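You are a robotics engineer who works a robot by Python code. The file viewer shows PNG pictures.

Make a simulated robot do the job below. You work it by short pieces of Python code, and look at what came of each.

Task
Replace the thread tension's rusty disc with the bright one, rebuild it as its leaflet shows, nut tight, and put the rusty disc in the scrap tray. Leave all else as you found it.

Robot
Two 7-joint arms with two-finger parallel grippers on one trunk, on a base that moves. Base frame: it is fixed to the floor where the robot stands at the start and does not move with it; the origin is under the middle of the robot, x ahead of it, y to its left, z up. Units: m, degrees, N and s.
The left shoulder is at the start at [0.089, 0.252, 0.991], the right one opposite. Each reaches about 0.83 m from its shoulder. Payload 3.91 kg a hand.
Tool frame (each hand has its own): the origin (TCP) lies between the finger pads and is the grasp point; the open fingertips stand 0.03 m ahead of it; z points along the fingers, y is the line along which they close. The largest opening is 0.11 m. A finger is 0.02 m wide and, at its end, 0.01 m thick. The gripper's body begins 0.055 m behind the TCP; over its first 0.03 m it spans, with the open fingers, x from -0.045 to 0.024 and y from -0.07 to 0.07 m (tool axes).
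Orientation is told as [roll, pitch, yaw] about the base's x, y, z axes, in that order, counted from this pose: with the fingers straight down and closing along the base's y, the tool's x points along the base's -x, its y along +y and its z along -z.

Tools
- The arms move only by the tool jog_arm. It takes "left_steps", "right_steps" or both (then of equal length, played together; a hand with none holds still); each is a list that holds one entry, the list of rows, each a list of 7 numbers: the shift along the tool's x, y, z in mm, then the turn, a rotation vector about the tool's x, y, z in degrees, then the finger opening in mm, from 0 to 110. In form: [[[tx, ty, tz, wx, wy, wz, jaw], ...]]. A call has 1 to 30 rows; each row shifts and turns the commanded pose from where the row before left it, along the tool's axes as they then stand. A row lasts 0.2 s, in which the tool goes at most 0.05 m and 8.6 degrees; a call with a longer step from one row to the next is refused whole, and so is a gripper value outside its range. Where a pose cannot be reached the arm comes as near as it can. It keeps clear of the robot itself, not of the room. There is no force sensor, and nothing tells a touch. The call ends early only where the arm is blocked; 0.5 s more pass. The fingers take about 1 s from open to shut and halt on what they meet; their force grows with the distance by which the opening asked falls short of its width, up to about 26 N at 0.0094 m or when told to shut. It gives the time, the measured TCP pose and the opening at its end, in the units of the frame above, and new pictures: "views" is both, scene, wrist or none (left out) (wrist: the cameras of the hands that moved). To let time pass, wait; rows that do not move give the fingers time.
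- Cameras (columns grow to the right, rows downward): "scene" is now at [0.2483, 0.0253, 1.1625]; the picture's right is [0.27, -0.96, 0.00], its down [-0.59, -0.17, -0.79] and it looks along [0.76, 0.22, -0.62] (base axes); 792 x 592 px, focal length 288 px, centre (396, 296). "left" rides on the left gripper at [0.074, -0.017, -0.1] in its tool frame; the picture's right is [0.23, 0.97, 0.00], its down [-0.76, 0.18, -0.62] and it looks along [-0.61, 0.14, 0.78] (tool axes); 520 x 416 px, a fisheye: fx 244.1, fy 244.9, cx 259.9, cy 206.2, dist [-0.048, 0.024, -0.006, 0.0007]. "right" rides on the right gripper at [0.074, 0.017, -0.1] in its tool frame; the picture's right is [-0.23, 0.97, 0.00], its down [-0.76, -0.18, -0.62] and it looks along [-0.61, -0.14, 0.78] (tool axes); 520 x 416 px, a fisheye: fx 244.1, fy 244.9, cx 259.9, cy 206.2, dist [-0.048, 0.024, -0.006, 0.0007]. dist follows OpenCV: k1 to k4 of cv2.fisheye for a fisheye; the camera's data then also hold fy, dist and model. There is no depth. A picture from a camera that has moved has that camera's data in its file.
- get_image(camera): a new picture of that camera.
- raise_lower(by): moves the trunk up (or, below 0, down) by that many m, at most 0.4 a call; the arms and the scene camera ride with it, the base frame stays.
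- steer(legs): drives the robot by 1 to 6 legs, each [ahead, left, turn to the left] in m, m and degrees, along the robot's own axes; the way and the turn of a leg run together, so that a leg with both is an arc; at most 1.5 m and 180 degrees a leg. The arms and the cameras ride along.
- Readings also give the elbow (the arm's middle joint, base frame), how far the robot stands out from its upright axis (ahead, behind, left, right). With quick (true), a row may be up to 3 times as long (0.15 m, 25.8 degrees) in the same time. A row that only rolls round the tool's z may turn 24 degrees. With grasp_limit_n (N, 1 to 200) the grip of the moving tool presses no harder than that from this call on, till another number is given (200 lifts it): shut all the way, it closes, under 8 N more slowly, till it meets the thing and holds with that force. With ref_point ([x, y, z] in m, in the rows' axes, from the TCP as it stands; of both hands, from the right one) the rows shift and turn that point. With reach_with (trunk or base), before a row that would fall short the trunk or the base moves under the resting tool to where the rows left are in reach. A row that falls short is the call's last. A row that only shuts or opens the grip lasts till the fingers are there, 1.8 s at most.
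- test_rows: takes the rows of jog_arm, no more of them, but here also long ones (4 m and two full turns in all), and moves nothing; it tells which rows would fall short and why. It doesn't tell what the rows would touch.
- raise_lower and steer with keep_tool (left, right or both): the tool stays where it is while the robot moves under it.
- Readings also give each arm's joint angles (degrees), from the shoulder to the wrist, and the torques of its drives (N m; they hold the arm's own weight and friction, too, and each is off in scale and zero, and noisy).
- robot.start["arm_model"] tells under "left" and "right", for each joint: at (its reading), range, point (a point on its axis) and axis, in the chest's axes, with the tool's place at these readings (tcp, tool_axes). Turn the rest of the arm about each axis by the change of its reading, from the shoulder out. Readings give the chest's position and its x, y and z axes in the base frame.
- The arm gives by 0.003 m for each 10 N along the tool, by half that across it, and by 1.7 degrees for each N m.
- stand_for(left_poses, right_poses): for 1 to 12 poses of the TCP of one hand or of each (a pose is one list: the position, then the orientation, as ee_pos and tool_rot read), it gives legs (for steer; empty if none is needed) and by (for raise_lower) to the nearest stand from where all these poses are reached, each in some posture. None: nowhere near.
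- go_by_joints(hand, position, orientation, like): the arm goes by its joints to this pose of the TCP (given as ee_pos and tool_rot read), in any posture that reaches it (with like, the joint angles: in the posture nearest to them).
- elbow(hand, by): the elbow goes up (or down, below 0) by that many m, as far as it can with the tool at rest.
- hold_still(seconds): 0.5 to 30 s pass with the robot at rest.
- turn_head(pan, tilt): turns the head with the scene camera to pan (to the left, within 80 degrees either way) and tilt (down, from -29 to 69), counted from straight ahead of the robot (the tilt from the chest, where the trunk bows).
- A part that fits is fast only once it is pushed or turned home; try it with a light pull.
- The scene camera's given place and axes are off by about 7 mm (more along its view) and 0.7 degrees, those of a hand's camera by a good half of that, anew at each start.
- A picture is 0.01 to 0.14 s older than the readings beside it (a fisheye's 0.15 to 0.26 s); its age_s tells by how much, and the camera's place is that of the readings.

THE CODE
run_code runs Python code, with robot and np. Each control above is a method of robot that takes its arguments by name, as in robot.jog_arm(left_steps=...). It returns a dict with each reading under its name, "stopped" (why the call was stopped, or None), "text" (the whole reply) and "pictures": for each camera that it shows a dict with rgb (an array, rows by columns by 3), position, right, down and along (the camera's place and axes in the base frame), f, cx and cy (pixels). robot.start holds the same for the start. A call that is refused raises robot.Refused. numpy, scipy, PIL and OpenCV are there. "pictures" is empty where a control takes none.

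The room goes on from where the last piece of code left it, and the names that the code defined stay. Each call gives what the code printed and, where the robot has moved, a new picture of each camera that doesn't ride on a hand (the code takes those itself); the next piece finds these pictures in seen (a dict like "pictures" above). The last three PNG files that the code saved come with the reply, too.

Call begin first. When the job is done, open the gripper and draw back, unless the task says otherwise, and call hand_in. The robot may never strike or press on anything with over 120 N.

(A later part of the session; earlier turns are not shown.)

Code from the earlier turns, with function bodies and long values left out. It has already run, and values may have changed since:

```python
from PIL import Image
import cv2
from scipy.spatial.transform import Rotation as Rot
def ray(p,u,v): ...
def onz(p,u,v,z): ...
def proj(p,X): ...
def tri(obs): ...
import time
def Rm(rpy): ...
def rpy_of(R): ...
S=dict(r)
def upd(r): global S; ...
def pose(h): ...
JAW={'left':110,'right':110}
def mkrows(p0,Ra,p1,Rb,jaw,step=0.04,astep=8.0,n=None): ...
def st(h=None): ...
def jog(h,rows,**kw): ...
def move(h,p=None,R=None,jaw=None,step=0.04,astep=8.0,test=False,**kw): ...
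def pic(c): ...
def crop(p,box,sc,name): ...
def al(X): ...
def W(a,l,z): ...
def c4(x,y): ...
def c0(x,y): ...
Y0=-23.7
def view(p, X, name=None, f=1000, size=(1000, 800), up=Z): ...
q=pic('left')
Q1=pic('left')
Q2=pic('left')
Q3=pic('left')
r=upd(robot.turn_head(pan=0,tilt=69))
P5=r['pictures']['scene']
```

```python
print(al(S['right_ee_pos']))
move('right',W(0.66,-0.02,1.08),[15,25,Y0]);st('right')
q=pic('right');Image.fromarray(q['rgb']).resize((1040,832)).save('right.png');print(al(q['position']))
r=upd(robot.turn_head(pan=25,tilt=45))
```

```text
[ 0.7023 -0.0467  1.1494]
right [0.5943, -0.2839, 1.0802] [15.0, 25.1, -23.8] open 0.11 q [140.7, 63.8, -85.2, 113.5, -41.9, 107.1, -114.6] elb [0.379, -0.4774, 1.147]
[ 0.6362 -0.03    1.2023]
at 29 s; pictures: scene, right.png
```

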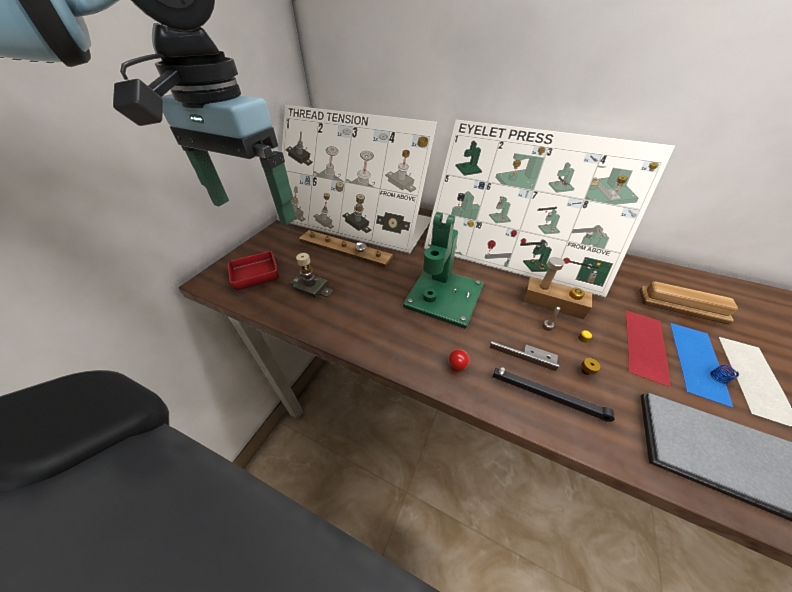

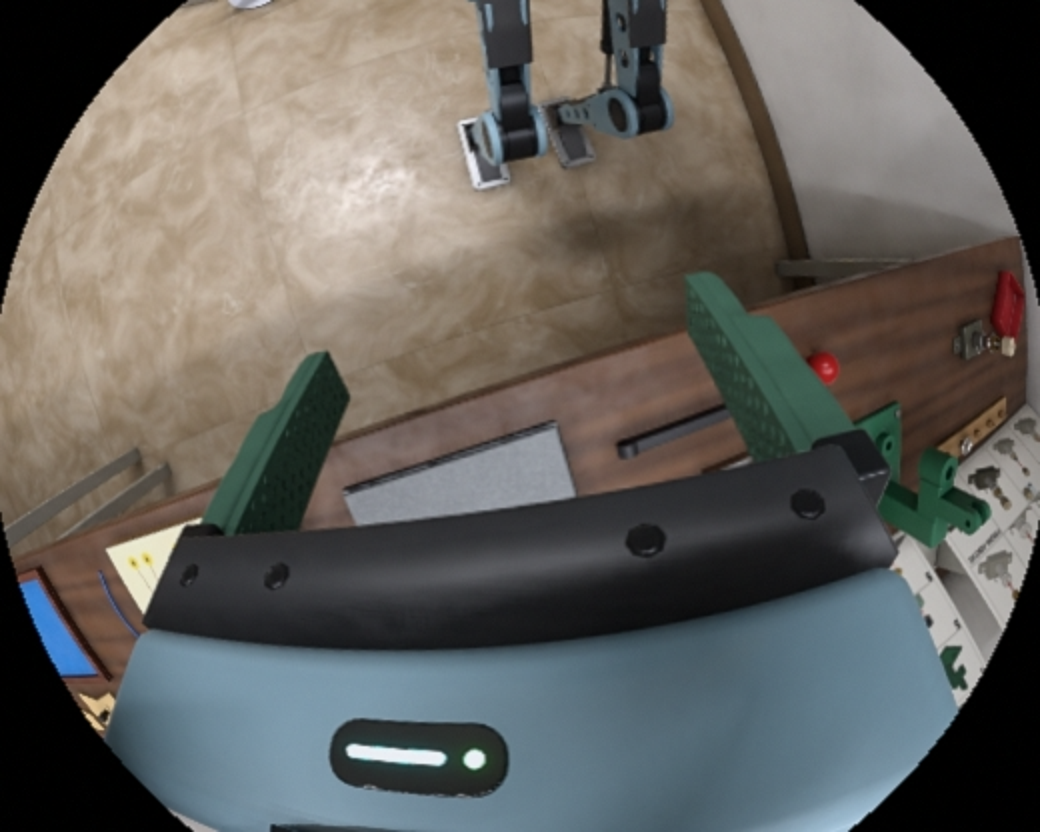

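```python
move('right',W(0.66,-0.05,1.12),[0,0,Y0])
move('left',W(0.76,0.50,1.12),[0,0,Y0]);st();print(al(S['left_elbow']),S['stands out'])
r=upd(robot.steer(legs=[[0.19,0.03,0]]));print(S['robot x, y, heading'],al([*S['robot x, y, heading'][:2],0]))
r=upd(robot.steer(legs=[[0,0,25]]));print(r['text'])
print(al(S['left_elbow']),al(S['left_ee_pos']),al(S['right_ee_pos']))
r=upd(robot.turn_head(pan=18,tilt=45))
```

```text
left [0.8965, 0.1512, 1.1186] [0.0, 0.1, -23.7] open 0.1101 q [-1.8, 138.6, 52.4, 103.2, 129.8, -88.2, 46.8] elb [0.7704, 0.434, 1.3019]
right [0.5853, -0.3115, 1.1204] [0.2, -0.1, -23.7] open 0.11 q [150.9, 64.9, -80.7, 121.3, -57.9, 112.9, -115.8] elb [0.3597, -0.4724, 1.1739]
[0.531  0.7071 1.3019] [0.511, 0.306, 0.534, 0.61]
[0.5599, 0.0611, -23.5] [0.4881 0.281  0.    ]
time: 35.5
left_ee_pos: [1.0158, 0.3185, 1.1194]
left_tool_rot: [0.0, -0.3, 1.4]
left_opening: 0.1101
left_joint angles: [-1.6, 138.4, 52.3, 103.4, 129.7, -87.9, 46.8]
left_joint torques: [13.35, 5.69, 7.36, -4.42, -0.09, -0.12, -0.01]
left_elbow: [0.7815, 0.5239, 1.2992]
right_ee_pos: [0.93, -0.2315, 1.1202]
right_tool_rot: [0.1, -0.1, 1.6]
right_opening: 0.11
right_joint angles: [151.0, 64.9, -80.7, 121.2, -57.9, 113.0, -115.8]
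right_joint torques: [9.49, -4.87, 6.03, -3.23, 0.07, 0.02, -0.04]
right_elbow: [0.7965, -0.4739, 1.1753]
trunk travel left (down, up): [-0.35, 0.164]
robot x, y, heading: [0.5623, 0.0605, 1.6]
stands out: [0.51, 0.306, 0.536, 0.61]
chest position: [0.6189, 0.0628, 1.0959]
chest axes: [[0.8592, 0.0221, -0.5111], [-0.026, 0.9997, -0.0004], [0.511, 0.0136, 0.8595]]
head pan, tilt: [24.9, 45.0]
[0.505  0.7938 1.2992] [0.8021 0.6999 1.1194] [0.9446 0.1618 1.1202]
at 37 s; pictures: scene
```

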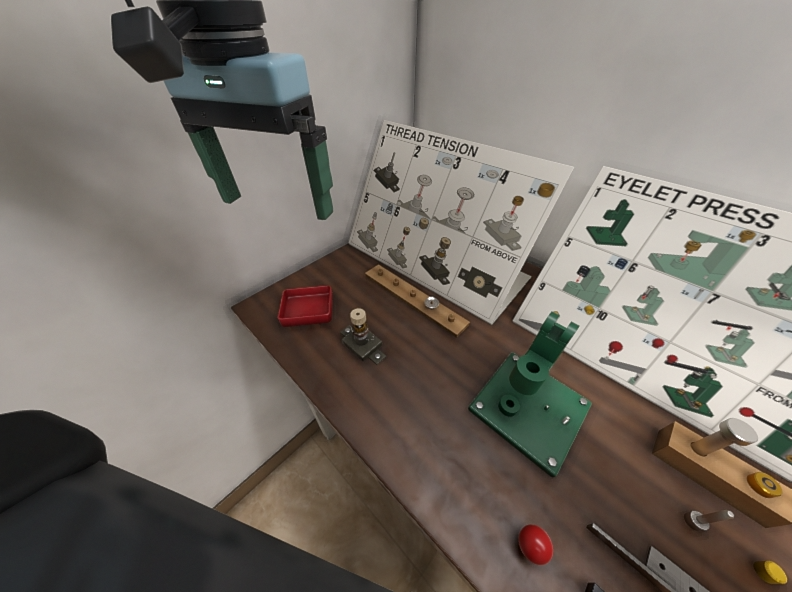

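```python
PS0=seen['scene']
for h,p_,o in [('left',W(1.015,0.77,0.85),[0,0,Y0]),('left',W(1.015,0.57,0.85),[0,0,Y0]),('left',W(0.862,0.664,0.87),[0,0,Y0]),('right',W(0.862,0.664,0.87),[0,0,Y0+60]),('right',W(0.862,0.664,0.95),[0,0,Y0+60]),('right',W(0.862,0.664,0.87),[0,-15,Y0+70])]:
    print(h,al(p_),o);move(h,p_,o,test=True)
```

```text
left [1.015 0.77  0.85 ] [0, 0, -23.7]
left hand would fall short: row 7, 8, 9 (row 7: joint 2 at its end (1 is at the shoulder); short by 0.023 m and 2.0 degrees; another posture of the arm reaches the last pose; with reach_with the robot looks for a place from which the rows are in reach)
left [1.015 0.57  0.85 ] [0, 0, -23.7]
left hand would fall short: row 5, 6, 7, 8, 9, 10 (row 5: joint 2 at its end (1 is at the shoulder); short by 0.012 m and 1.0 degrees; another posture of the arm reaches the last pose; with reach_with the robot looks for a place from which the rows are in reach)
left [0.862 0.664 0.87 ] [0, 0, -23.7]
every row is in reach
right [0.862 0.664 0.87 ] [0, 0, 36.3]
right hand would fall short: row 14, 15 (row 14: the arm would meet the robot's body; short by 0.01 m and 1.0 degrees; no clear posture reaches the last pose from here; it does with the base 0.071 m ahead and 0.071 to the left; it does with the tool turned by [15.0, -2.0, 0.0] degrees about the base axes; with reach_with the robot looks for a place from which the rows are in reach)
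right [0.862 0.664 0.95 ] [0, 0, 36.3]
right hand would fall short: row 13, 14 (row 13: the arm would meet the robot's body; short by 0.015 m and 1.0 degrees; no clear posture reaches the last pose from here; it does with the base 0.071 m ahead and 0.071 to the left; it does with the tool turned by [30.0, -5.0, 0.0] degrees about the base axes; with reach_with the robot looks for a place from which the rows are in reach)
right [0.862 0.664 0.87 ] [0, -15, 46.3]
every row is in reach
at 37 s; pictures: scene
```

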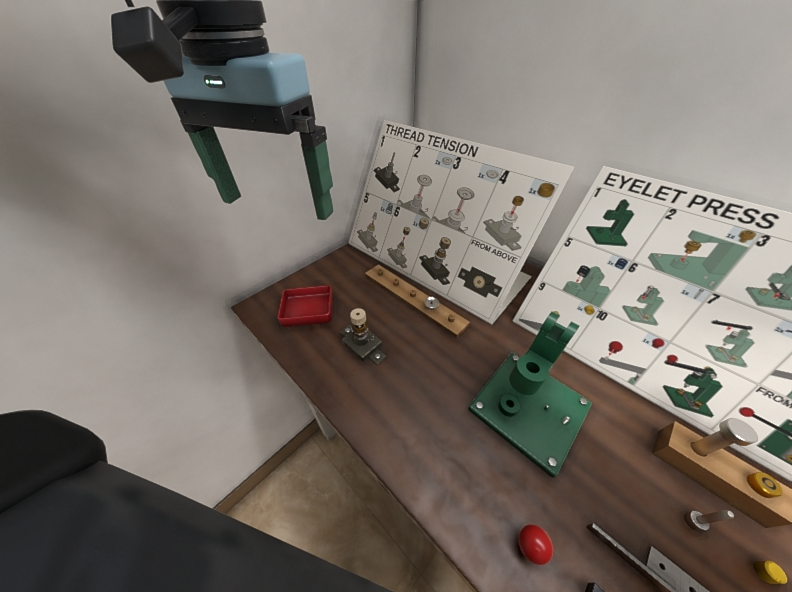

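```python
from scipy.optimize import least_squares
AM=robot.start['arm_model']
def fk(h,q,SS=None):
    SS=SS or S
    m=AM[h];R=np.eye(3);t=np.zeros(3);pts=[]
    for i in range(7):
        p_=np.array(m['point'][i]);ax=np.array(m['axis'][i]);ax=ax/np.linalg.norm(ax)
        pts.append(R@p_+t)
        Ri=Rot.from_rotvec(ax*np.radians(q[i]-m['at'][i])).as_matrix()
        t=R@(p_-Ri@p_)+t;R=R@Ri
    C=np.array(SS['chest axes']).T;c=np.array(SS['chest position'])
    return C@(R@np.array(m['tcp'])+t)+c, C@R@np.array(m['tool_axes']).T, np.array(pts)@C.T+c
print(fk('left',S['left_joint angles'])[:2],S['left_ee_pos'],pose('left')[1])
def ik(h,p_,R,q0,w=0.002):
    rg=np.array(AM[h]['range']);q0=np.clip(np.array(q0,float),rg[:,0]+1.1,rg[:,1]-1.1)
    def f(q):
        a,b,_=fk(h,q);return np.r_[(a-p_)*1000,np.degrees(Rot.from_matrix(b.T@R).as_rotvec())*3,(q-q0)*w]
    r=least_squares(f,q0,bounds=(rg[:,0]+1,rg[:,1]-1));return r.x,np.linalg.norm(r.fun[:6])
for tgt in [W(0.862,0.664,0.9),W(1.015,0.67,0.85),W(0.8,0.6,1.12)]:
  for q0 in ([130,30,-70,90,-70,100,-110],[130,30,-70,90,110,-90,30],[90,40,-50,90,110,-90,30],[60,60,-30,90,110,-90,30]):
    q,e=ik('left',tgt,Rm([0,0,Y0]),q0);print(al(tgt),q.round(0),round(e,1),al(fk('left',q)[2][3]))
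```

```text
(array([1.0146, 0.319 , 1.1186]), array([[-0.9997, -0.0237,  0.0044],
       [-0.0236,  0.9998,  0.0029],
       [-0.0045,  0.0028, -1.    ]])) [1.0159, 0.318, 1.1195] [[-0.9997 -0.0244  0.0034]
 [-0.0244  0.9997  0.0018]
 [-0.0035  0.0017 -1.    ]]
[0.862 0.664 0.9  ] [ 117.   42.  -85.  107.  -92.   93. -140.] 0.0 [0.6064 0.8362 1.0725]
[0.862 0.664 0.9  ] [119.  42. -88. 107.  90. -92.  40.] 0.0 [0.6063 0.8365 1.0809]
[0.862 0.664 0.9  ] [ 102.   39.  -66.  107.   80. -106.   38.] 0.0 [0.6106 0.8246 1.0111]
[0.862 0.664 0.9  ] [  94.   35.  -54.  107.   74. -114.   36.] 0.0 [0.6156 0.8089 0.9737]
[1.015 0.67  0.85 ] [ 116.   17.  -90.   61.  -93.   87. -161.] 0.0 [0.7156 0.7423 1.0602]
[1.015 0.67  0.85 ] [117.  17. -92.  61.  88. -86.  19.] 0.0 [0.7159 0.7424 1.0642]
[1.015 0.67  0.85 ] [109.  16. -76.  61.  75. -94.  18.] 0.0 [0.7141 0.7375 1.0276]
[1.015 0.67  0.85 ] [104.  15. -66.  61.  66. -99.  16.] 0.0 [0.7142 0.7286 1.0037]
[0.8  0.6  1.12] [ 136.   36.  -68.  109.  -66.  114. -124.] 0.0 [0.623  0.8131 1.174 ]
[0.8  0.6  1.12] [ 143.   37.  -76.  109.  117. -109.   53.] 0.0 [0.6076 0.8137 1.198 ]
[0.8  0.6  1.12] [ 136.   36.  -68.  109.  114. -114.   56.] 0.0 [0.6231 0.8131 1.1739]
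[0.8  0.6  1.12] [ 136.   36.  -68.  109.  114. -114.   56.] 0.0 [0.6231 0.8131 1.1739]
at 37 s; pictures: none, as the robot has not moved
```

```python
qa=np.array(S['left_joint angles'])
tg=W(0.80,0.62,1.13)
qb,e=ik('left',tg,Rm([0,0,Y0]),[145,37,-78,109,117,-109,53]);print(qb,e)
for t in np.linspace(0,1,11):
    a,b,pts=fk('left',qa+(qb-qa)*t);print(round(t,1),al(a),rpy_of(b).round(0),al(pts[3]),al(pts[5]))
```

```text
[ 144.5165   39.5287  -77.2987  107.204   117.2454 -109.8427   49.4373] 6.924081275529353e-06
0.0 [0.8007 0.6999 1.1186] [ 0. -0.  1.] [0.5059 0.7916 1.2998] [0.8002 0.6991 1.3086]
0.1 [0.7459 0.7761 1.1473] [-3. -4. 14.] [0.4256 0.8041 1.2906] [0.7294 0.7755 1.3367]
0.2 [0.6904 0.8276 1.1505] [-9. -4. 23.] [0.3611 0.815  1.2556] [0.6579 0.8379 1.3374]
0.3 [0.653  0.8549 1.1312] [-17.  -2.  28.] [0.3221 0.8268 1.2032] [0.6049 0.8843 1.3127]
0.4 [0.6438 0.8602 1.102 ] [-25.   1.  28.] [0.3137 0.8405 1.1455] [0.5846 0.9128 1.2747]
0.5 [0.6621 0.8454 1.077 ] [-31.   4.  23.] [0.3356 0.8551 1.0956] [0.6003 0.9208 1.2402]
0.6 [0.6981 0.8132 1.0663] [-34.   5.  14.] [0.382  0.8678 1.0651] [0.6442 0.9051 1.2236]
0.7 [0.7381 0.7673 1.0717] [-33.   3.   3.] [0.4427 0.8745 1.0614] [0.7003 0.8636 1.2311]
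0.8 [0.7709 0.7142 1.0885] [-27.   1.  -8.] [0.5059 0.8707 1.0864] [0.7516 0.7975 1.2583]
0.9 [0.7914 0.6622 1.1094] [-15.   0. -17.] [0.5596 0.8528 1.1364] [0.7859 0.7126 1.2926]
1.0 [0.8  0.62 1.13] [  0.  -0. -24.] [0.5949 0.8186 1.2028] [0.8  0.62 1.32]
at 37 s; pictures: none, as the robot has not moved
```

```python
r=upd(robot.steer(legs=[[0,0,-25],[-0.06,-0.12,0]]));print(S['robot x, y, heading'],al([*S['robot x, y, heading'][:2],0]))
qa=np.array(S['left_joint angles'])
a,b,_=fk('left',qb)
for t in np.linspace(0,1,6):
    a_,b_,pts=fk('left',qa+(qb-qa)*t);print(round(t,1),al(a_),al(pts[3]),al(pts[5]))
r=upd(robot.go_by_joints(hand='left',position=a.tolist(),orientation=rpy_of(b).tolist(),like=qb.tolist()));print(r['text'])
```

```text
[0.4584, -0.0233, -23.4] [0.4291 0.1629 0.    ]
0.0 [0.8898 0.4093 1.1181] [0.6614 0.6171 1.2992] [0.889  0.4088 1.3081]
0.2 [0.8437 0.5716 1.1499] [0.5401 0.6994 1.255 ] [0.8187 0.5948 1.3368]
0.4 [0.8152 0.6208 1.1014] [0.5079 0.7425 1.1449] [0.7839 0.6936 1.2741]
0.6 [0.8446 0.5553 1.0657] [0.5812 0.7384 1.0645] [0.8346 0.6615 1.223 ]
0.8 [0.8688 0.4348 1.088 ] [0.6947 0.6887 1.0858] [0.8865 0.5185 1.2577]
1.0 [0.8553 0.3372 1.1295] [0.7534 0.6039 1.2023] [0.8554 0.3372 1.3195]
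Traceback (most recent call last):
  File "code16", line 6, in <module>
    r=upd(robot.go_by_joints(hand='left',position=a.tolist(),orientation=rpy_of(b).tolist(),like=qb.tolist()));print(r['text'])
          ~~~~~~~~~~~~~~~~~~^^^^^^^^^^^^^^^^^^^^^^^^^^^^^^^^^^^^^^^^^^^^^^^^^^^^^^^^^^^^^^^^^^^^^^^^^^^^^^^^^
Refused: it found no way there; nothing moved
at 40 s; pictures: scene
```

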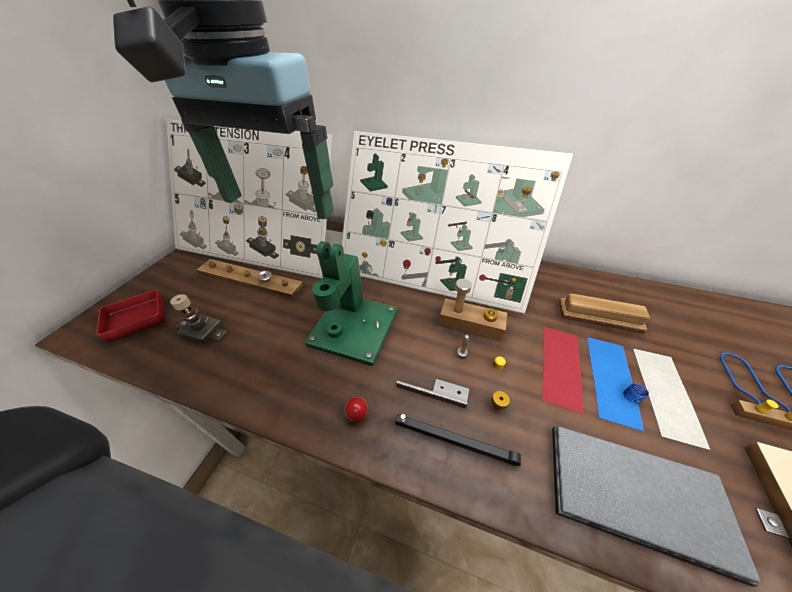

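```python
def gj(h,q):
    a,b,_=fk(h,q)
    r=upd(robot.go_by_joints(hand=h,position=a.tolist(),orientation=rpy_of(b).tolist(),like=[float(x) for x in q]));st(h);return r
for t in (0.25,0.5,0.75,1.0):
    gj('left',qa+(qb-qa)*t);print(al(S['left_elbow']),al(S['left_ee_pos']))
```

```text
left [0.9997, 0.2123, 1.1424] [-12.9, -3.6, 1.4] open 0.1101 q [34.3, 113.2, 21.0, 104.4, 126.0, -93.9, 47.9] elb [0.766, 0.447, 1.2273]
[0.5217 0.7172 1.2273] [0.8301 0.5962 1.1424]
left [0.996, 0.2168, 1.0759] [-30.6, 4.2, -2.3] open 0.1101 q [64.2, 89.1, -5.4, 105.5, 123.4, -98.8, 48.3] elb [0.7856, 0.4711, 1.0945]
[0.53   0.7471 1.0945] [0.8249 0.5989 1.0759]
left [0.9792, 0.0784, 1.0782] [-30.3, 2.7, -27.4] open 0.1101 q [105.7, 63.4, -42.0, 106.4, 119.5, -105.6, 49.5] elb [0.8945, 0.3736, 1.065]
[0.6689 0.7016 1.065 ] [0.8651 0.4654 1.0782]
left [0.9159, -0.0361, 1.1326] [-0.1, 0.0, -48.8] open 0.1101 q [142.6, 38.9, -74.2, 107.0, 116.6, -111.8, 50.4] elb [0.9353, 0.2454, 1.1941]
[0.7578 0.6006 1.1941] [0.8532 0.3351 1.1326]
at 48 s; pictures: scene
```

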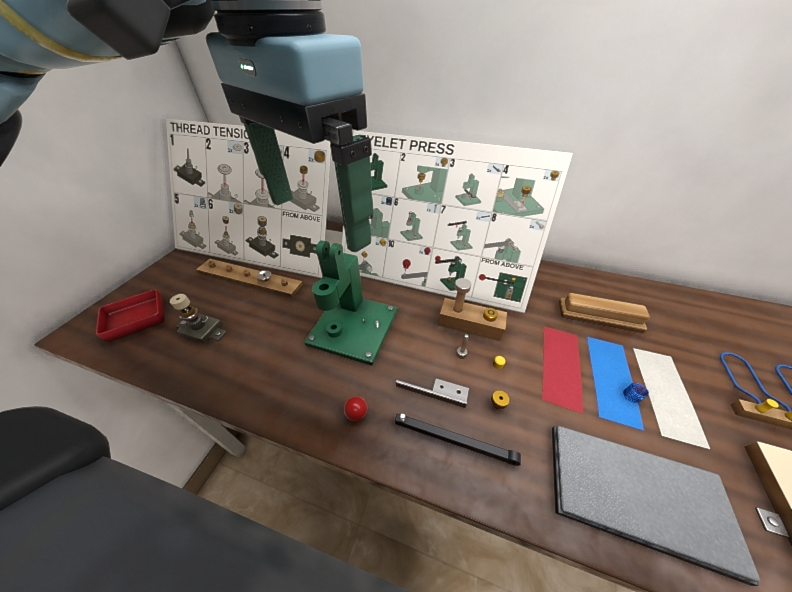

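```python
r=upd(robot.steer(legs=[[0.085,0.11,0],[0,0,25]]));print(S['robot x, y, heading'],al([*S['robot x, y, heading'][:2],0]))
print(al(S['left_elbow']),al(S['left_ee_pos']),al(S['right_ee_pos']))
move('left',W(0.865,0.665,1.0),[0,0,Y0]);st('left');print(al(S['left_elbow']))
for h,p_,o in [('left',W(1.015,0.77,0.85),[0,0,Y0]),('left',W(1.015,0.57,0.85),[0,0,Y0]),('right',W(0.862,0.664,0.87),[0,0,Y0+70]),('right',W(0.862,0.664,0.87),[0,-15,Y0+70])]:
    print(h,al(p_),o);move(h,p_,o,test=True)
q=pic('left');Image.fromarray(q['rgb']).resize((1040,832)).save('left.png')
```

```text
[0.5805, 0.0426, 2.0] [0.5144 0.2723 0.    ]
[0.6227 0.8096 1.1944] [0.8238 0.6117 1.1323] [0.9723 0.1544 1.1202]
left [1.0593, 0.2619, 0.9994] [-0.1, 0.0, -23.4] open 0.1101 q [134.3, 44.7, -89.4, 107.8, 102.4, -96.6, 38.6] elb [0.8909, 0.5188, 1.1503]
[0.6072 0.8331 1.1503]
left [1.015 0.77  0.85 ] [0, 0, -23.7]
every row is in reach
left [1.015 0.57  0.85 ] [0, 0, -23.7]
every row is in reach
right [0.862 0.664 0.87 ] [0, 0, 46.3]
right hand would fall short: row 12, 13, 14, 15 (row 12: the arm would meet the other arm; short by 0.005 m and 0.0 degrees; no clear posture reaches the last pose from here; it does with the base 0.071 m ahead and 0.071 to the left and the trunk moved by -0.15; with reach_with the robot looks for a place from which the rows are in reach)
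right [0.862 0.664 0.87 ] [0, -15, 46.3]
right hand would fall short: row 13, 14, 15 (row 13: the arm would meet the other arm; short by 0.011 m and 1.0 degrees; no clear posture reaches the last pose from here; it does with the base 0.1 m ahead and 0.0 to the left; it does with the tool turned by [1.0, -15.0, -3.0] degrees about the base axes; with reach_with the robot looks for a place from which the rows are in reach)
at 52 s; pictures: scene, left.png
```

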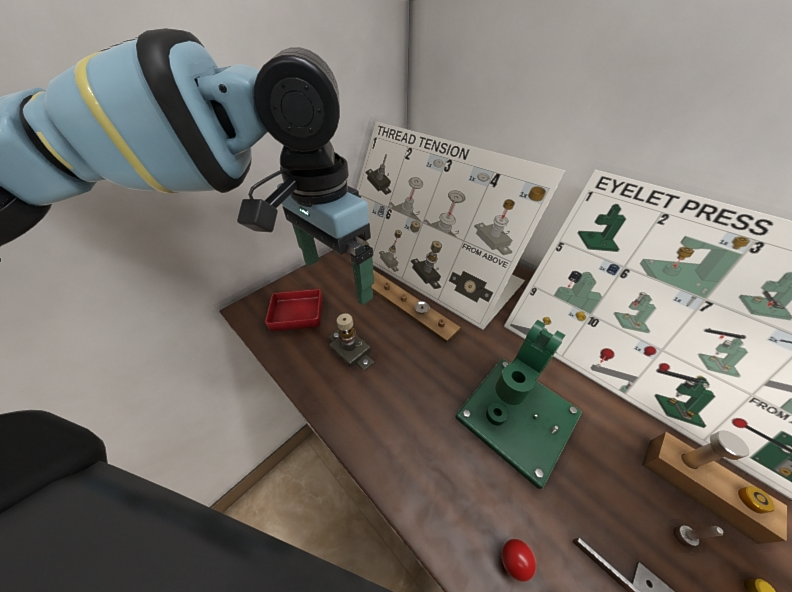

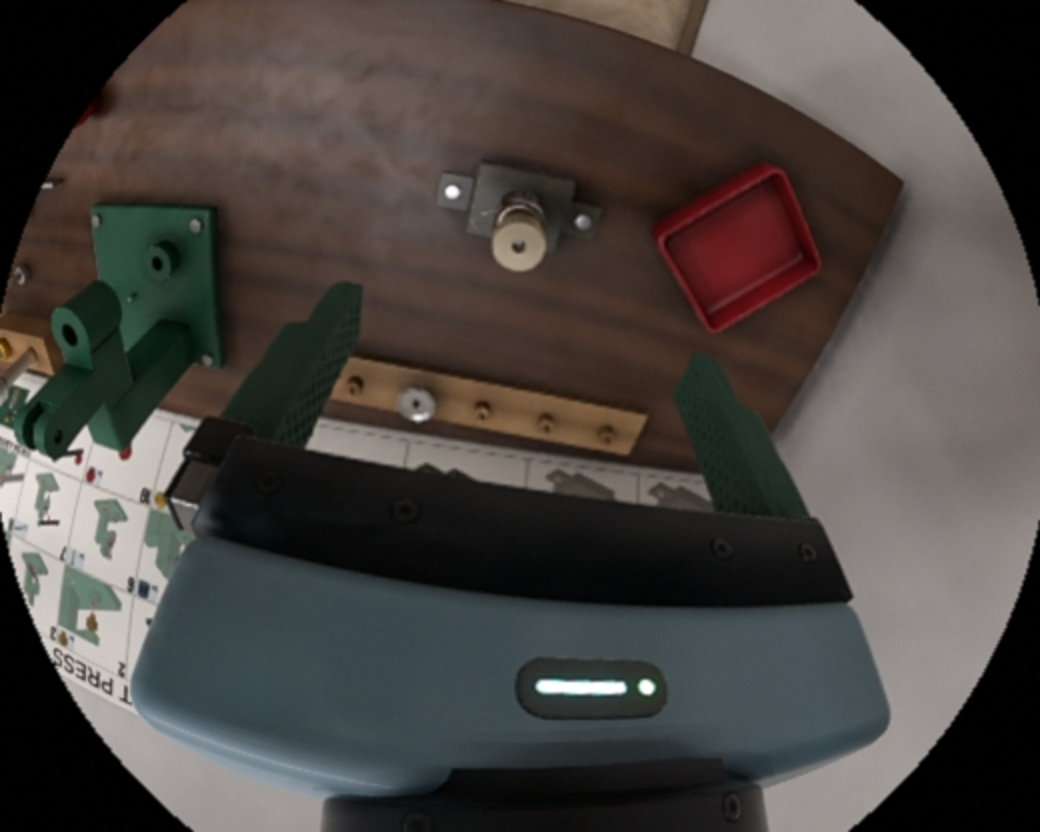

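```python
def shot(h,n=1):
    ps=[pic(h) for i in range(n)]
    p=dict(ps[0])
    if n>1: p['rgb']=np.mean([x['rgb'].astype(float) for x in ps],0).round().astype(np.uint8)
    p['tcp'],p['R']=pose(h);p['hand']=h
    return p
CAL=[]
plan=[(0.865,0.665,0.95,0,0,0),(0.865,0.665,0.95,0,0,45),(0.865,0.665,0.95,0,0,90),(0.865,0.665,0.95,0,0,135),(0.90,0.66,0.98,0,-20,90),(0.88,0.68,0.98,15,0,45),(0.90,0.665,0.97,0,-25,0),(0.865,0.665,0.95,0,0,-45),(0.865,0.665,0.95,0,0,-90),(0.87,0.65,0.98,0,-20,-45),(0.93,0.66,0.96,0,10,0),(1.01,0.66,0.92,0,0,0),(1.0,0.67,0.93,0,-25,0),(0.98,0.67,0.95,0,-15,40),(0.98,0.66,0.95,0,-15,-30),(0.865,0.665,0.95,0,0,0)]
for a_,l_,z_,ro,pi_,ya in plan:
    r=move('left',W(a_,l_,z_),[ro,pi_,Y0+ya])
    upd(robot.hold_still(seconds=0.5))
    CAL.append(shot('left',2));print(al(S['left_ee_pos']),S['left_tool_rot'],S['left_joint angles'],al(S['left_elbow']))
    if r['stopped']: break
def mosaic(ims,cols,name,sc=1):
    h,w=ims[0].shape[:2];rows=(len(ims)+cols-1)//cols;M=np.zeros((rows*h,cols*w,3),np.uint8)
    for i,m in enumerate(ims): M[i//cols*h:i//cols*h+h,i%cols*w:i%cols*w+w]=m
    im=Image.fromarray(M)
    if sc!=1: im=im.resize((int(im.width*sc),int(im.height*sc)),Image.BICUBIC)
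    im.save(name)
mosaic([c['rgb'][:280] for c in CAL],4,'a.png',0.8)
```

```text
[0.8643 0.6639 0.9497] [-0.1, -0.1, -23.9] [129.2, 45.3, -91.2, 109.9, 97.3, -92.5, 38.9] [0.6076 0.8363 1.1222]
[0.866  0.6648 0.9516] [0.2, -0.2, 21.2] [130.3, 45.1, -93.6, 109.8, 97.5, -91.2, 83.9] [0.6083 0.8365 1.1321]
[0.8641 0.6662 0.9497] [0.2, 0.1, 66.4] [130.0, 45.4, -94.2, 109.8, 97.6, -90.4, 128.7] [0.6056 0.8334 1.1358]
[0.8643 0.6647 0.9508] [-0.3, 0.0, 111.2] [141.2, 44.0, -107.3, 110.3, 102.7, -82.5, 172.6] [0.6043 0.8266 1.1741]
[0.9018 0.6591 0.9789] [0.2, -19.8, 66.3] [143.7, 30.9, -108.0, 104.6, 94.0, -94.0, 134.2] [0.6601 0.7825 1.2016]
[0.88   0.6804 0.9791] [14.9, 0.1, 21.3] [140.1, 35.2, -104.8, 99.0, 103.2, -99.2, 80.3] [0.6475 0.8013 1.1797]
[0.899  0.6667 0.9709] [0.0, -25.4, -23.7] [135.2, 52.0, -98.5, 119.7, 82.0, -69.7, 44.8] [0.569  0.8501 1.1469]
[0.8637 0.6636 0.9486] [-0.4, 0.1, -68.7] [134.7, 44.8, -99.2, 109.9, 100.1, -87.8, -6.6] [0.6052 0.8348 1.1484]
[0.865  0.6647 0.9518] [0.2, 0.2, -113.6] [131.2, 45.1, -96.1, 109.8, 97.8, -89.2, -51.2] [0.6062 0.8348 1.1431]
[0.8711 0.6501 0.9796] [0.0, -19.9, -68.8] [128.9, 54.0, -90.3, 115.2, 100.9, -74.4, -9.4] [0.5622 0.8544 1.1335]
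[0.9301 0.6597 0.9594] [0.2, 10.0, -23.9] [134.2, 29.6, -99.9, 85.8, 106.8, -96.7, 29.3] [0.682  0.7843 1.1543]
[1.0096 0.6611 0.919 ] [-0.1, 0.1, -23.4] [129.0, 22.2, -99.9, 72.4, 99.4, -86.0, 23.9] [0.7173 0.7548 1.1249]
[1.0002 0.6699 0.9304] [0.0, -24.8, -23.8] [128.8, 37.7, -98.1, 97.5, 81.1, -65.6, 37.2] [0.6484 0.8152 1.1218]
[0.9808 0.6699 0.9485] [-0.3, -15.0, 16.4] [132.7, 31.4, -99.7, 93.4, 85.7, -82.3, 76.8] [0.6728 0.7935 1.151 ]
[0.9798 0.6606 0.9515] [0.0, -15.2, -53.7] [128.0, 36.3, -93.2, 91.4, 96.3, -76.0, -0.6] [0.6562 0.8083 1.1267]
[0.8645 0.664  0.9504] [0.4, 0.3, -23.7] [131.9, 44.9, -97.1, 109.9, 98.2, -88.8, 38.9] [0.6098 0.834  1.1457]
at 86 s; pictures: scene, a.png
```

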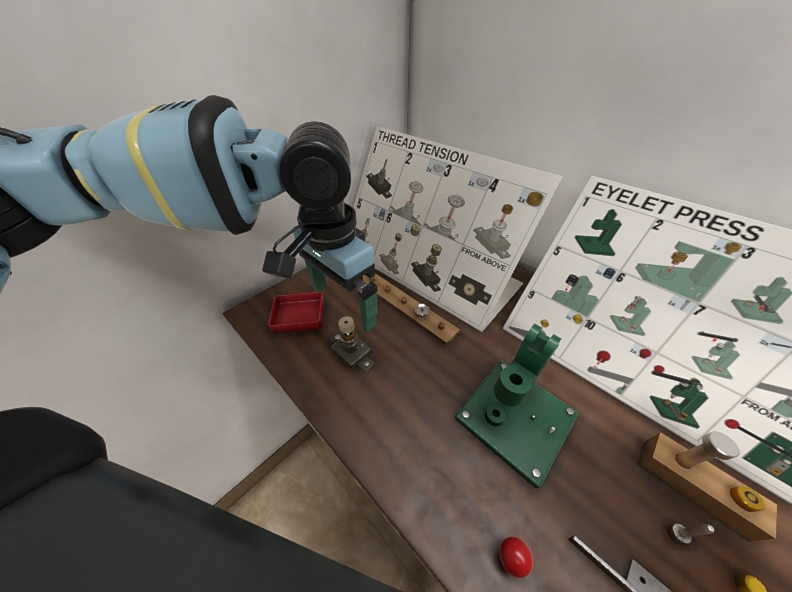

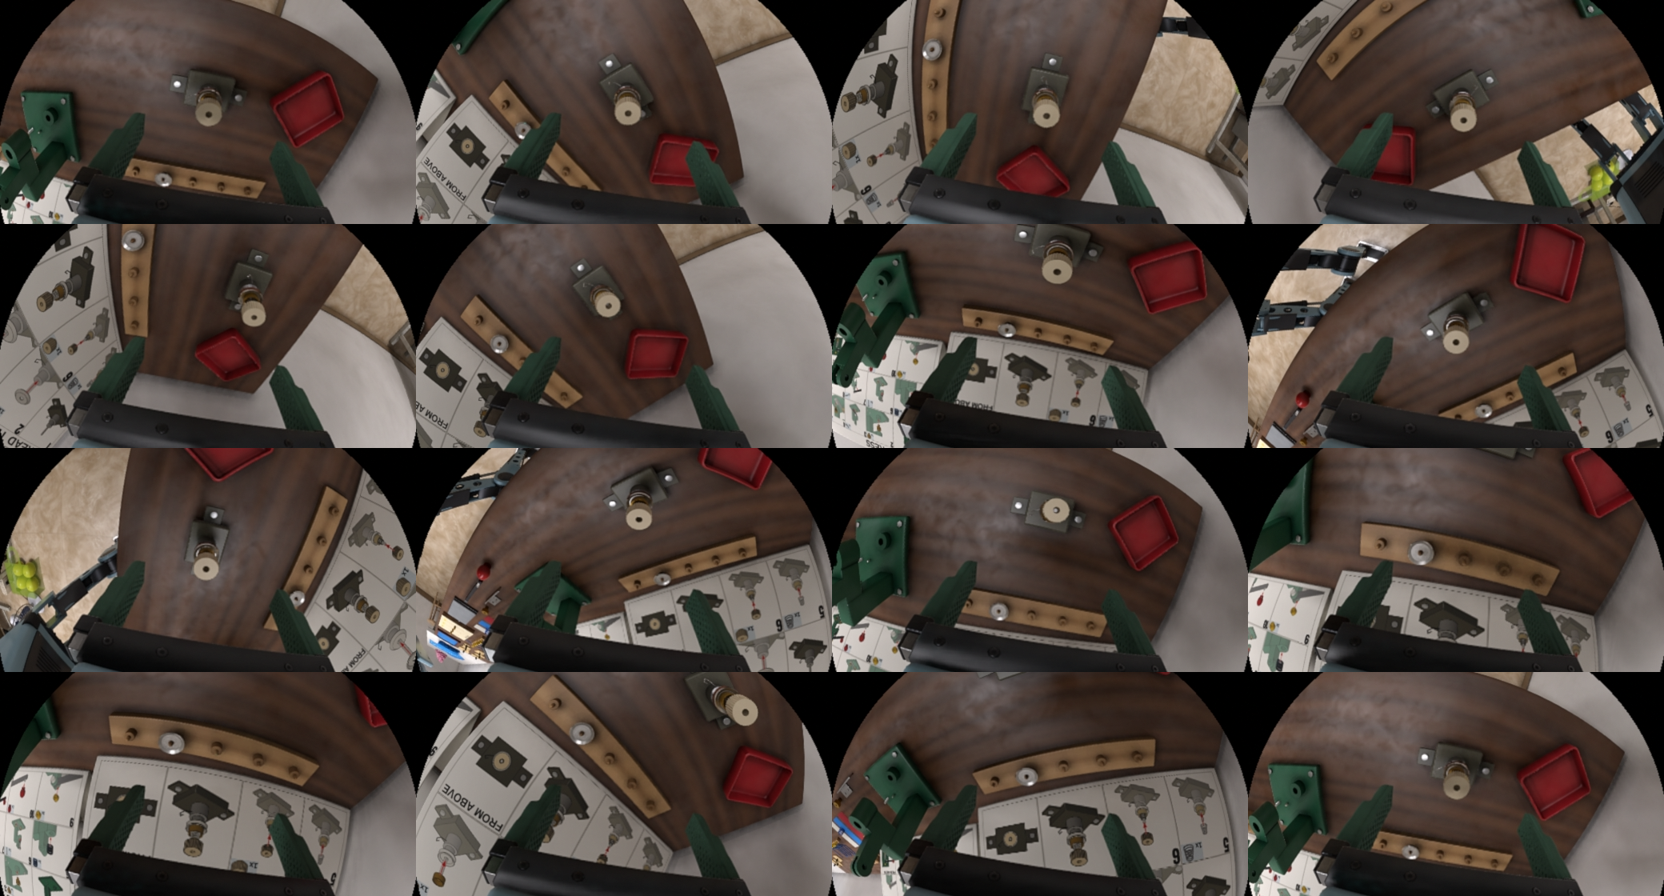

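```python
def nominal(p):
    Rc=np.stack([p['right'],p['down'],p['along']],1)
    return p['R'].T@(p['position']-p['tcp']),p['R'].T@Rc
for c in CAL[:4]: print(*nominal(c)[0]*1000, Rot.from_matrix(nominal(c)[1]).as_rotvec(degrees=True))
stack=np.stack([c['rgb'].astype(float) for c in CAL])
mask=np.zeros((416,520),np.uint8);cv2.circle(mask,(260,206),245,255,-1)
cv2.fillPoly(mask,[np.array([(0,260),(80,225),(100,200),(135,160),(170,135),(188,138),(186,175),(165,220),(345,245),(332,195),(345,170),(362,175),(395,215),(412,255),(440,270),(520,300),(520,416),(0,416)],np.int32)],0)
MASK={'left':mask}
def feats(p,m):
    g=cv2.cvtColor(p['rgb'],cv2.COLOR_RGB2GRAY);g=cv2.resize(g,None,fx=2,fy=2,interpolation=cv2.INTER_CUBIC)
    k,d=cv2.SIFT_create(contrastThreshold=0.015).detectAndCompute(g,cv2.resize(m,None,fx=2,fy=2))
    return (np.array([x.pt for x in k])+0.5-0.25)/2-0.5,d
def rays(p,uv):
    K=np.array([[p['f'],0,p['cx']],[0,p['fy'],p['cy']],[0,0,1]])
    xy=cv2.fisheye.undistortPoints(np.array(uv,float)[None],K,np.array(p['dist'],float))[0]
    d=np.c_[xy,np.ones(len(xy))];return d/np.linalg.norm(d,axis=1)[:,None]
def matchall(CAL,m):
    F=[feats(c,m) for c in CAL];M=[]
    for i in range(len(CAL)):
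      for j in range(i+1,len(CAL)):
        ms=cv2.BFMatcher().knnMatch(F[i][1],F[j][1],k=2)
        g=[(a.queryIdx,a.trainIdx) for a,b in ms if a.distance<0.75*b.distance]
        if not g: continue
        g=np.array(g);di=rays(CAL[i],F[i][0][g[:,0]]);dj=rays(CAL[j],F[j][0][g[:,1]])
        for k in range(len(g)):
            X,e=tri([(CAL[i],*F[i][0][g[k,0]]),(CAL[j],*F[j][0][g[k,1]])])
            if np.abs(e).max()<7 and 0.75<X[2]<1.15 and 0.7<al(X)[0]<1.3 and 0.3<al(X)[1]<0.97: M.append((i,g[k,0],j,g[k,1]))
    return F,M
F,M=matchall(CAL,mask);print([len(f[0]) for f in F],len(M))
C=np.zeros((16,16),int)
for i,_,j,_ in M: C[i,j]+=1
print(C)
```

```text
72.64164948223868 -17.023583887376414 -101.49738101118186 [-32.5336 -25.6587  73.9253]
74.08983217996595 -16.794736313927807 -99.51845858779224 [-32.5133 -25.7529  73.8292]
73.8895870219792 -17.011955981327134 -100.73118823587235 [-32.4384 -25.7232  73.7453]
73.47372451032045 -17.387958375917194 -98.51030763376457 [-32.3893 -25.6504  73.7071]
[323, 396, 711, 511, 681, 315, 724, 684, 885, 1024, 365, 513, 720, 765, 825, 326] 3817
[[  0  13   6   9   6  16  50  19   3  22  23   5  10  11   8 117]
 [  0   0  22  12  13  69  26   6   9  18  19   5  20  59  14  13]
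 [  0   0   0  25 140  53  51  11  31  42  22  36  46  47  51  17]
 [  0   0   0   0  16  11  13   5   5   8  12  12   9  19  14   8]
 [  0   0   0   0   0  31  35   8  22  39  13  24  32  63  36   8]
 [  0   0   0   0   0   0  24   2  10  12  18  21  20  55  26  11]
 [  0   0   0   0   0   0   0  43  70  89  23  59  92  47  57  43]
 [  0   0   0   0   0   0   0   0  21 145  10  12  32  16  65  23]
 [  0   0   0   0   0   0   0   0   0  44   4  27  66  41  71   8]
 [  0   0   0   0   0   0   0   0   0   0  11  31  68  53 130  18]
 [  0   0   0   0   0   0   0   0   0   0   0  22  22  18  21  29]
 [  0   0   0   0   0   0   0   0   0   0   0   0 113  50  36   3]
 [  0   0   0   0   0   0   0   0   0   0   0   0   0  60 104   7]
 [  0   0   0   0   0   0   0   0   0   0   0   0   0   0  58   9]
 [  0   0   0   0   0   0   0   0   0   0   0   0   0   0   0   9]
 [  0   0   0   0   0   0   0   0   0   0   0   0   0   0   0   0]]
at 86 s; pictures: none, as the robot has not moved
```

```python
tn=np.mean([nominal(c)[0] for c in CAL],0);Rn=Rot.from_matrix([nominal(c)[1] for c in CAL]).mean().as_matrix();print(tn,Rn)
for c,pl in zip(CAL,plan):
    Rc=np.stack([c['right'],c['down'],c['along']],1);Rt=Rc@Rn.T
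    t=c['position']-Rt@np.array([0.074,-0.017,-0.1])
    print(((al(c['tcp'])-pl[:3])*1000).round(1),((al(t)-pl[:3])*1000).round(1),(rpy_of(c['R'])-[pl[3],pl[4],pl[5]+Y0]).round(2),(rpy_of(Rt)-[pl[3],pl[4],pl[5]+Y0]).round(2))
for i in range(3):
    upd(robot.hold_still(seconds=0.5));q=pic('left');print(S['left_ee_pos'],S['left_tool_rot'],q['position'],q['along'],S['chest position'])
```

```text
[ 0.0735 -0.017  -0.1007] [[ 0.2276 -0.7622 -0.6059]
 [ 0.9737  0.1783  0.1416]
 [ 0.0001 -0.6223  0.7828]]
[-0.7 -1.1 -0.3] [ 0.7 -1.   1.2] [-0.1 -0.1 -0.2] [ 0.06 -0.06 -0.33]
[ 1.  -0.2  1.6] [ 0.9 -0.1  1.2] [ 0.2 -0.2 -0.1] [ 0.27 -0.23 -0.17]
[-0.9  1.2 -0.3] [-0.9  1.3  0.4] [0.2 0.1 0.1] [0.2  0.12 0.11]
[-0.7 -0.3  0.8] [-0.7  0.1 -0.8] [-0.3  0.  -0.1] [-0.31  0.1  -0.04]
[ 1.8 -0.9 -1.1] [ 2.6 -0.1 -0.2] [0.2 0.2 0. ] [ 0.23  0.14 -0.03]
[ 0.   0.4 -0.9] [-0.5  1.3 -0.3] [-0.1  0.1  0. ] [-0.27  0.14 -0.03]
[-1.   1.7  0.9] [-0.4  1.   1.5] [-0.  -0.4  0. ] [ 0.12 -0.37 -0.03]
[-1.3 -1.4 -1.4] [-0.5 -0.8  0.5] [-0.4  0.1  0. ] [-0.33  0.19 -0.03]
[-0.  -0.3  1.8] [1.  0.6 2.6] [0.2 0.2 0.1] [0.02 0.27 0.06]
[ 1.1  0.1 -0.4] [ 1.4  0.1 -0.3] [ 0.   0.1 -0.1] [0.03 0.03 0.03]
[ 0.1 -0.3 -0.6] [-0.3  0.6  0.4] [ 0.2  0.  -0.2] [ 0.12  0.15 -0.18]
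[-0.4  1.1 -1. ] [ 0.   1.  -0.2] [-0.1  0.1  0.3] [-0.01 -0.    0.28]
[ 0.2 -0.1  0.4] [ 1.1 -1.   1.4] [ 0.   0.2 -0.1] [-0.07  0.08  0.01]
[ 0.8 -0.1 -1.5] [ 1.3 -1.   1.6] [-0.3  0.   0.1] [-0.31 -0.1   0.1 ]
[-0.2  0.6  1.5] [ 0.8 -1.4  2.2] [ 0.  -0.2 -0. ] [-0.06 -0.17  0.03]
[-0.5 -1.   0.4] [-0.2 -0.6  1.6] [ 0.4  0.3 -0. ] [0.33 0.21 0.03]
[1.0585, 0.2605, 0.9504] [0.4, 0.2, -23.7] [0.9844 0.2742 1.0518] [ 0.611  -0.1084 -0.7842] [0.6369, 0.0428, 1.1059]
[1.0585, 0.2605, 0.9504] [0.4, 0.3, -23.7] [0.9844 0.2742 1.0518] [ 0.611  -0.1084 -0.7842] [0.6369, 0.0428, 1.1059]
[1.0585, 0.2605, 0.9504] [0.4, 0.2, -23.7] [0.9844 0.2742 1.0518] [ 0.611  -0.1084 -0.7842] [0.6369, 0.0428, 1.1059]
at 88 s; pictures: scene
```

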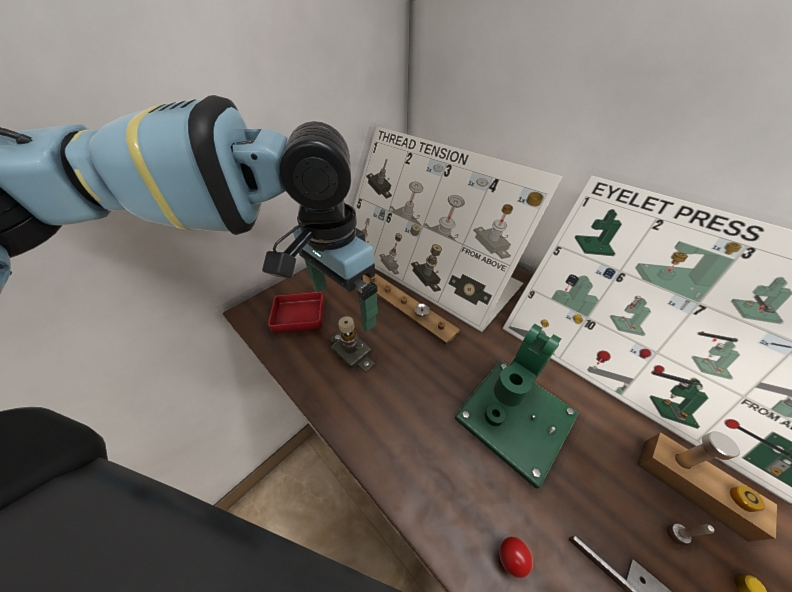

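```python
from scipy.sparse import lil_matrix
def tracks(F,M,CAL,minlen=3):
    par={}
    def fd(x):
        while par.setdefault(x,x)!=x: par[x]=par[par[x]];x=par[x]
        return x
    for i,a,j,b in M: par[fd((i,a))]=fd((j,b))
    T={}
    for x in list(par): T.setdefault(fd(x),[]).append(x)
    out=[]
    for t in T.values():
        d={}
        for i,a in t: d.setdefault(i,F[i][0][a])
        if len(d)<minlen: continue
        X,e=tri([(CAL[i],*d[i]) for i in d])
        if np.abs(e).max()<9: out.append((X,d))
    return out
def projc(c,p):
    r=np.hypot(c[:,0],c[:,1]);th=np.arctan2(r,c[:,2]);k=p['dist']
    td=th*(1+k[0]*th**2+k[1]*th**4+k[2]*th**6+k[3]*th**8)
    return np.stack([p['cx']+p['f']*td*c[:,0]/r,p['cy']+p['fy']*td*c[:,1]/r],1)
def toolest(c,tn,Rn):
    Rc=np.stack([c['right'],c['down'],c['along']],1);Rt=Rc@Rn.T
    R=Rot.from_matrix([Rt,c['R']]).mean().as_matrix()
    return (c['position']-Rt@tn+c['tcp'])/2,R
def BA(CAL,T,tn,Rn,x0=None):
    n=len(CAL);te=[toolest(c,tn,Rn) for c in CAL];tp=np.array([t[0] for t in te]);tR=np.array([t[1] for t in te])
    ci=np.array([i for X,d in T for i in d]);pi=np.array([k for k,(X,d) in enumerate(T) for i in d]);uv=np.array([d[i] for X,d in T for i in d])
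    X0=np.array([X for X,d in T])
    def unpack(x):
        t=tn+x[:3]*1e-3;Rh=Rn@Rot.from_rotvec(x[3:6],degrees=True).as_matrix()
        d=x[6:6+6*n].reshape(n,6);R=Rot.from_rotvec(d[:,3:],degrees=True).as_matrix()@tR;p_=tp+d[:,:3]*1e-3
        return t,Rh,p_,R,d,X0+x[6+6*n:].reshape(-1,3)*1e-3
    def f(x):
        t,Rh,p_,R,d,X=unpack(x);Rc=R@Rh;o=p_+R@t
        c=np.einsum('nji,nj->ni',Rc[ci],X[pi]-o[ci]);e=(projc(c,CAL[0])-uv)/0.3
        s=np.sum(e**2,1,keepdims=True);e=e*np.sqrt(np.log1p(s/2)*2/np.maximum(s,1e-12))
        return np.r_[e.ravel(),(d/[.5,.5,.5,.1,.1,.1]).ravel(),x[:3]/5,x[3:6]/0.6]
    N=6+6*n+3*len(T);m=len(ci);J=lil_matrix((2*m+6*n+6,N),dtype=int)
    for k in range(m):
        J[2*k:2*k+2,:6]=1;J[2*k:2*k+2,6+6*ci[k]:12+6*ci[k]]=1;J[2*k:2*k+2,6+6*n+3*pi[k]:9+6*n+3*pi[k]]=1
    for k in range(6*n):J[2*m+k,6+k]=1
    for k in range(6):J[2*m+6*n+k,k]=1
    from scipy.optimize._numdiff import approx_derivative,group_columns
    import scipy.sparse as sp, scipy.sparse.linalg as spl
    J=J.tocsr();g=group_columns(J);x=np.zeros(N) if x0 is None else x0;lam=1e-2;r=f(x)
    for it in range(80):
        Jm=approx_derivative(f,x,method='2-point',abs_step=1e-4,sparsity=(J,g));H=(Jm.T@Jm).tocsc();b=Jm.T@r
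        while True:
            dx=-spl.spsolve(H+lam*sp.identity(N,format='csc'),b);r2=f(x+dx)
            if r2@r2<r@r or lam>1e5: break
            lam*=5
        imp=r@r-r2@r2;x=x+dx;r=r2;lam=max(lam/5,1e-5)
        if imp<1e-2:break
    t,Rh,p_,R,d,X=unpack(x);Rc=R@Rh;o=p_+R@t
    e=projc(np.einsum('nji,nj->ni',Rc[ci],X[pi]-o[ci]),CAL[0])-uv
    print('it',it,'median err',np.median(np.linalg.norm(e,axis=1)),'handeye',x[:6],'pose rms',d.std(0))
    return dict(t=t,Rh=Rh,p=p_,R=R,X=X,x=x,e=e,ci=ci,pi=pi)
T=tracks(F,M,CAL);print(len(T))
t0=time.time();B=BA(CAL,T,tn,Rn);print(time.time()-t0)
print(np.bincount(B['ci'],np.linalg.norm(B['e'],axis=1)<1))
for i,c in enumerate(CAL):
    Rc=np.stack([c['right'],c['down'],c['along']],1);Rt=Rc@Rn.T
    print(((al(B['p'][i])-plan[i][:3])*1000).round(1),(al(c['tcp']-B['p'][i])*1000).round(1),(al(c['position']-Rt@tn-B['p'][i])*1000).round(1),(rpy_of(c['R'])-rpy_of(B['R'][i])).round(2))
```

```text
460
it 46 median err 0.20619672027676664 handeye [ 3.8378 -3.8119 -7.453  -0.2059 -0.0352  0.3675] pose rms [0.3199 0.2973 0.2747 0.0372 0.0464 0.048 ]
12.125494241714478
[ 58.  59. 149.  32. 132.  74. 166. 105. 100. 181.  47. 106. 168. 110.
 179.  62.]
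[ 0.3 -0.5  0.1] [-0.9 -0.6 -0.4] [-0.1 -0.5  0.4] [-0.11  0.04  0.  ]
[0.6 0.1 0.9] [ 0.5 -0.3  0.7] [-0.  -0.5 -0.4] [-0.14  0.03 -0.03]
[-0.5  0.8 -0.4] [-0.4  0.4  0.1] [-0.4 -0.   0.1] [-0.03 -0.06  0.05]
[-0.2 -0.5 -0.4] [-0.5  0.1  1.2] [-0.2  0.3 -1.1] [ 0.03 -0.08 -0.02]
[ 2.4 -0.3 -0.9] [-0.5 -0.6 -0.2] [0.2 0.  0. ] [-0.04  0.01  0.02]
[-0.9  0.7 -0.4] [ 1.  -0.3 -0.5] [-0.1  0.4 -0.5] [ 0.11 -0.04  0.06]
[-0.7  0.9  0.6] [-0.2  0.8  0.3] [0.2 0.1 0.1] [-0.04 -0.01 -0.01]
[-0.9 -1.3 -0.4] [-0.4 -0.1 -1. ] [0.1 0.9 0.3] [-0.03 -0.03  0.08]
[0.1 0.3 1.5] [-0.2 -0.6  0.3] [0.9 0.8 0.4] [ 0.18 -0.06  0.09]
[ 1.   0.3 -1.1] [ 0.1 -0.3  0.7] [ 0.2 -0.1  0.1] [ 0.01  0.04 -0.13]
[-0.4 -0.  -0.2] [ 0.5 -0.3 -0.4] [-0.4  0.6 -0.1] [ 0.04 -0.11 -0.02]
[ 0.2  0.9 -0.9] [-0.6  0.2 -0.1] [-0.6  0.1  0.1] [-0.04  0.03  0.07]
[ 0.7 -0.3  0.5] [-0.5  0.3 -0.1] [ 0.3 -0.7  0.1] [ 0.06  0.14 -0.03]
[ 0.3 -0.5  0.2] [ 0.5  0.4 -1.7] [ 0.8 -0.7  0.7] [-0.02  0.05 -0.05]
[-0.1 -0.1  1.4] [-0.1  0.8  0.1] [ 0.7 -1.2  0.1] [ 0.08 -0.08 -0.04]
[-0.6 -1.   0.3] [0.2 0.  0.1] [-0.   0.4  0.6] [ 0.02  0.13 -0.05]
at 88 s; pictures: none, as the robot has not moved
```

```python
HE={'left':(B['t'],B['Rh'])};NOM={'left':(tn,Rn)}
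def camat(p,tcp,R):
    t,Rh=HE[p['hand']];Rc=R@Rh;p=dict(p);p.update(position=tcp+R@t,right=Rc[:,0],down=Rc[:,1],along=Rc[:,2],tcp=tcp,R=R);return p
def toolcam(p): return camat(p,np.zeros(3),np.eye(3))
CALc=[camat(c,B['p'][i],B['R'][i]) for i,c in enumerate(CAL)]
def draw(v,pts,col=(255,0,0),closed=False,dots=False):
    uv=proj(v,np.array(pts))
    if dots:
        for u in uv: cv2.circle(v['rgb'],tuple(int(x) for x in np.round(u*8)),16,col,-1,cv2.LINE_AA,3)
    else: cv2.polylines(v['rgb'],[np.round(uv*8).astype(np.int32)],closed,col,1,cv2.LINE_AA,3)
def gam(img,g=0.7): return (255*(img/255.)**g).astype(np.uint8)
move('left',W(0.98,0.67,1.0),[0,-40,Y0])
FP=[];ims=[]
for j in (110,70,30,0):
    JAW['left']=j;jog('left',[[0,0,0,0,0,0,j]]);upd(robot.hold_still(seconds=0.6));q=shot('left',3);q['open']=S['left_opening'];FP.append(q)
    v=view(toolcam(q),[0,0,0.02],f=1400,size=(1400,400),up=np.array([-1.,0,0]));v['rgb']=gam(v['rgb']);o=q['open']/2
    for sg in(1,-1):
        draw(v,[(0.01,sg*o,0.03),(-0.01,sg*o,0.03),(-0.01,sg*o,0),(0.01,sg*o,0)],closed=True)
        draw(v,[(0.01,sg*o,0.03),(0.01,sg*(o+.01),0.03),(0.01,sg*(o+.01),0.0)])
    ims.append(v['rgb']);print(q['open'])
mosaic(ims,1,'a.png')
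```

```text
0.1101
0.07
0.0299
0.0
at 95 s; pictures: scene, a.png
```

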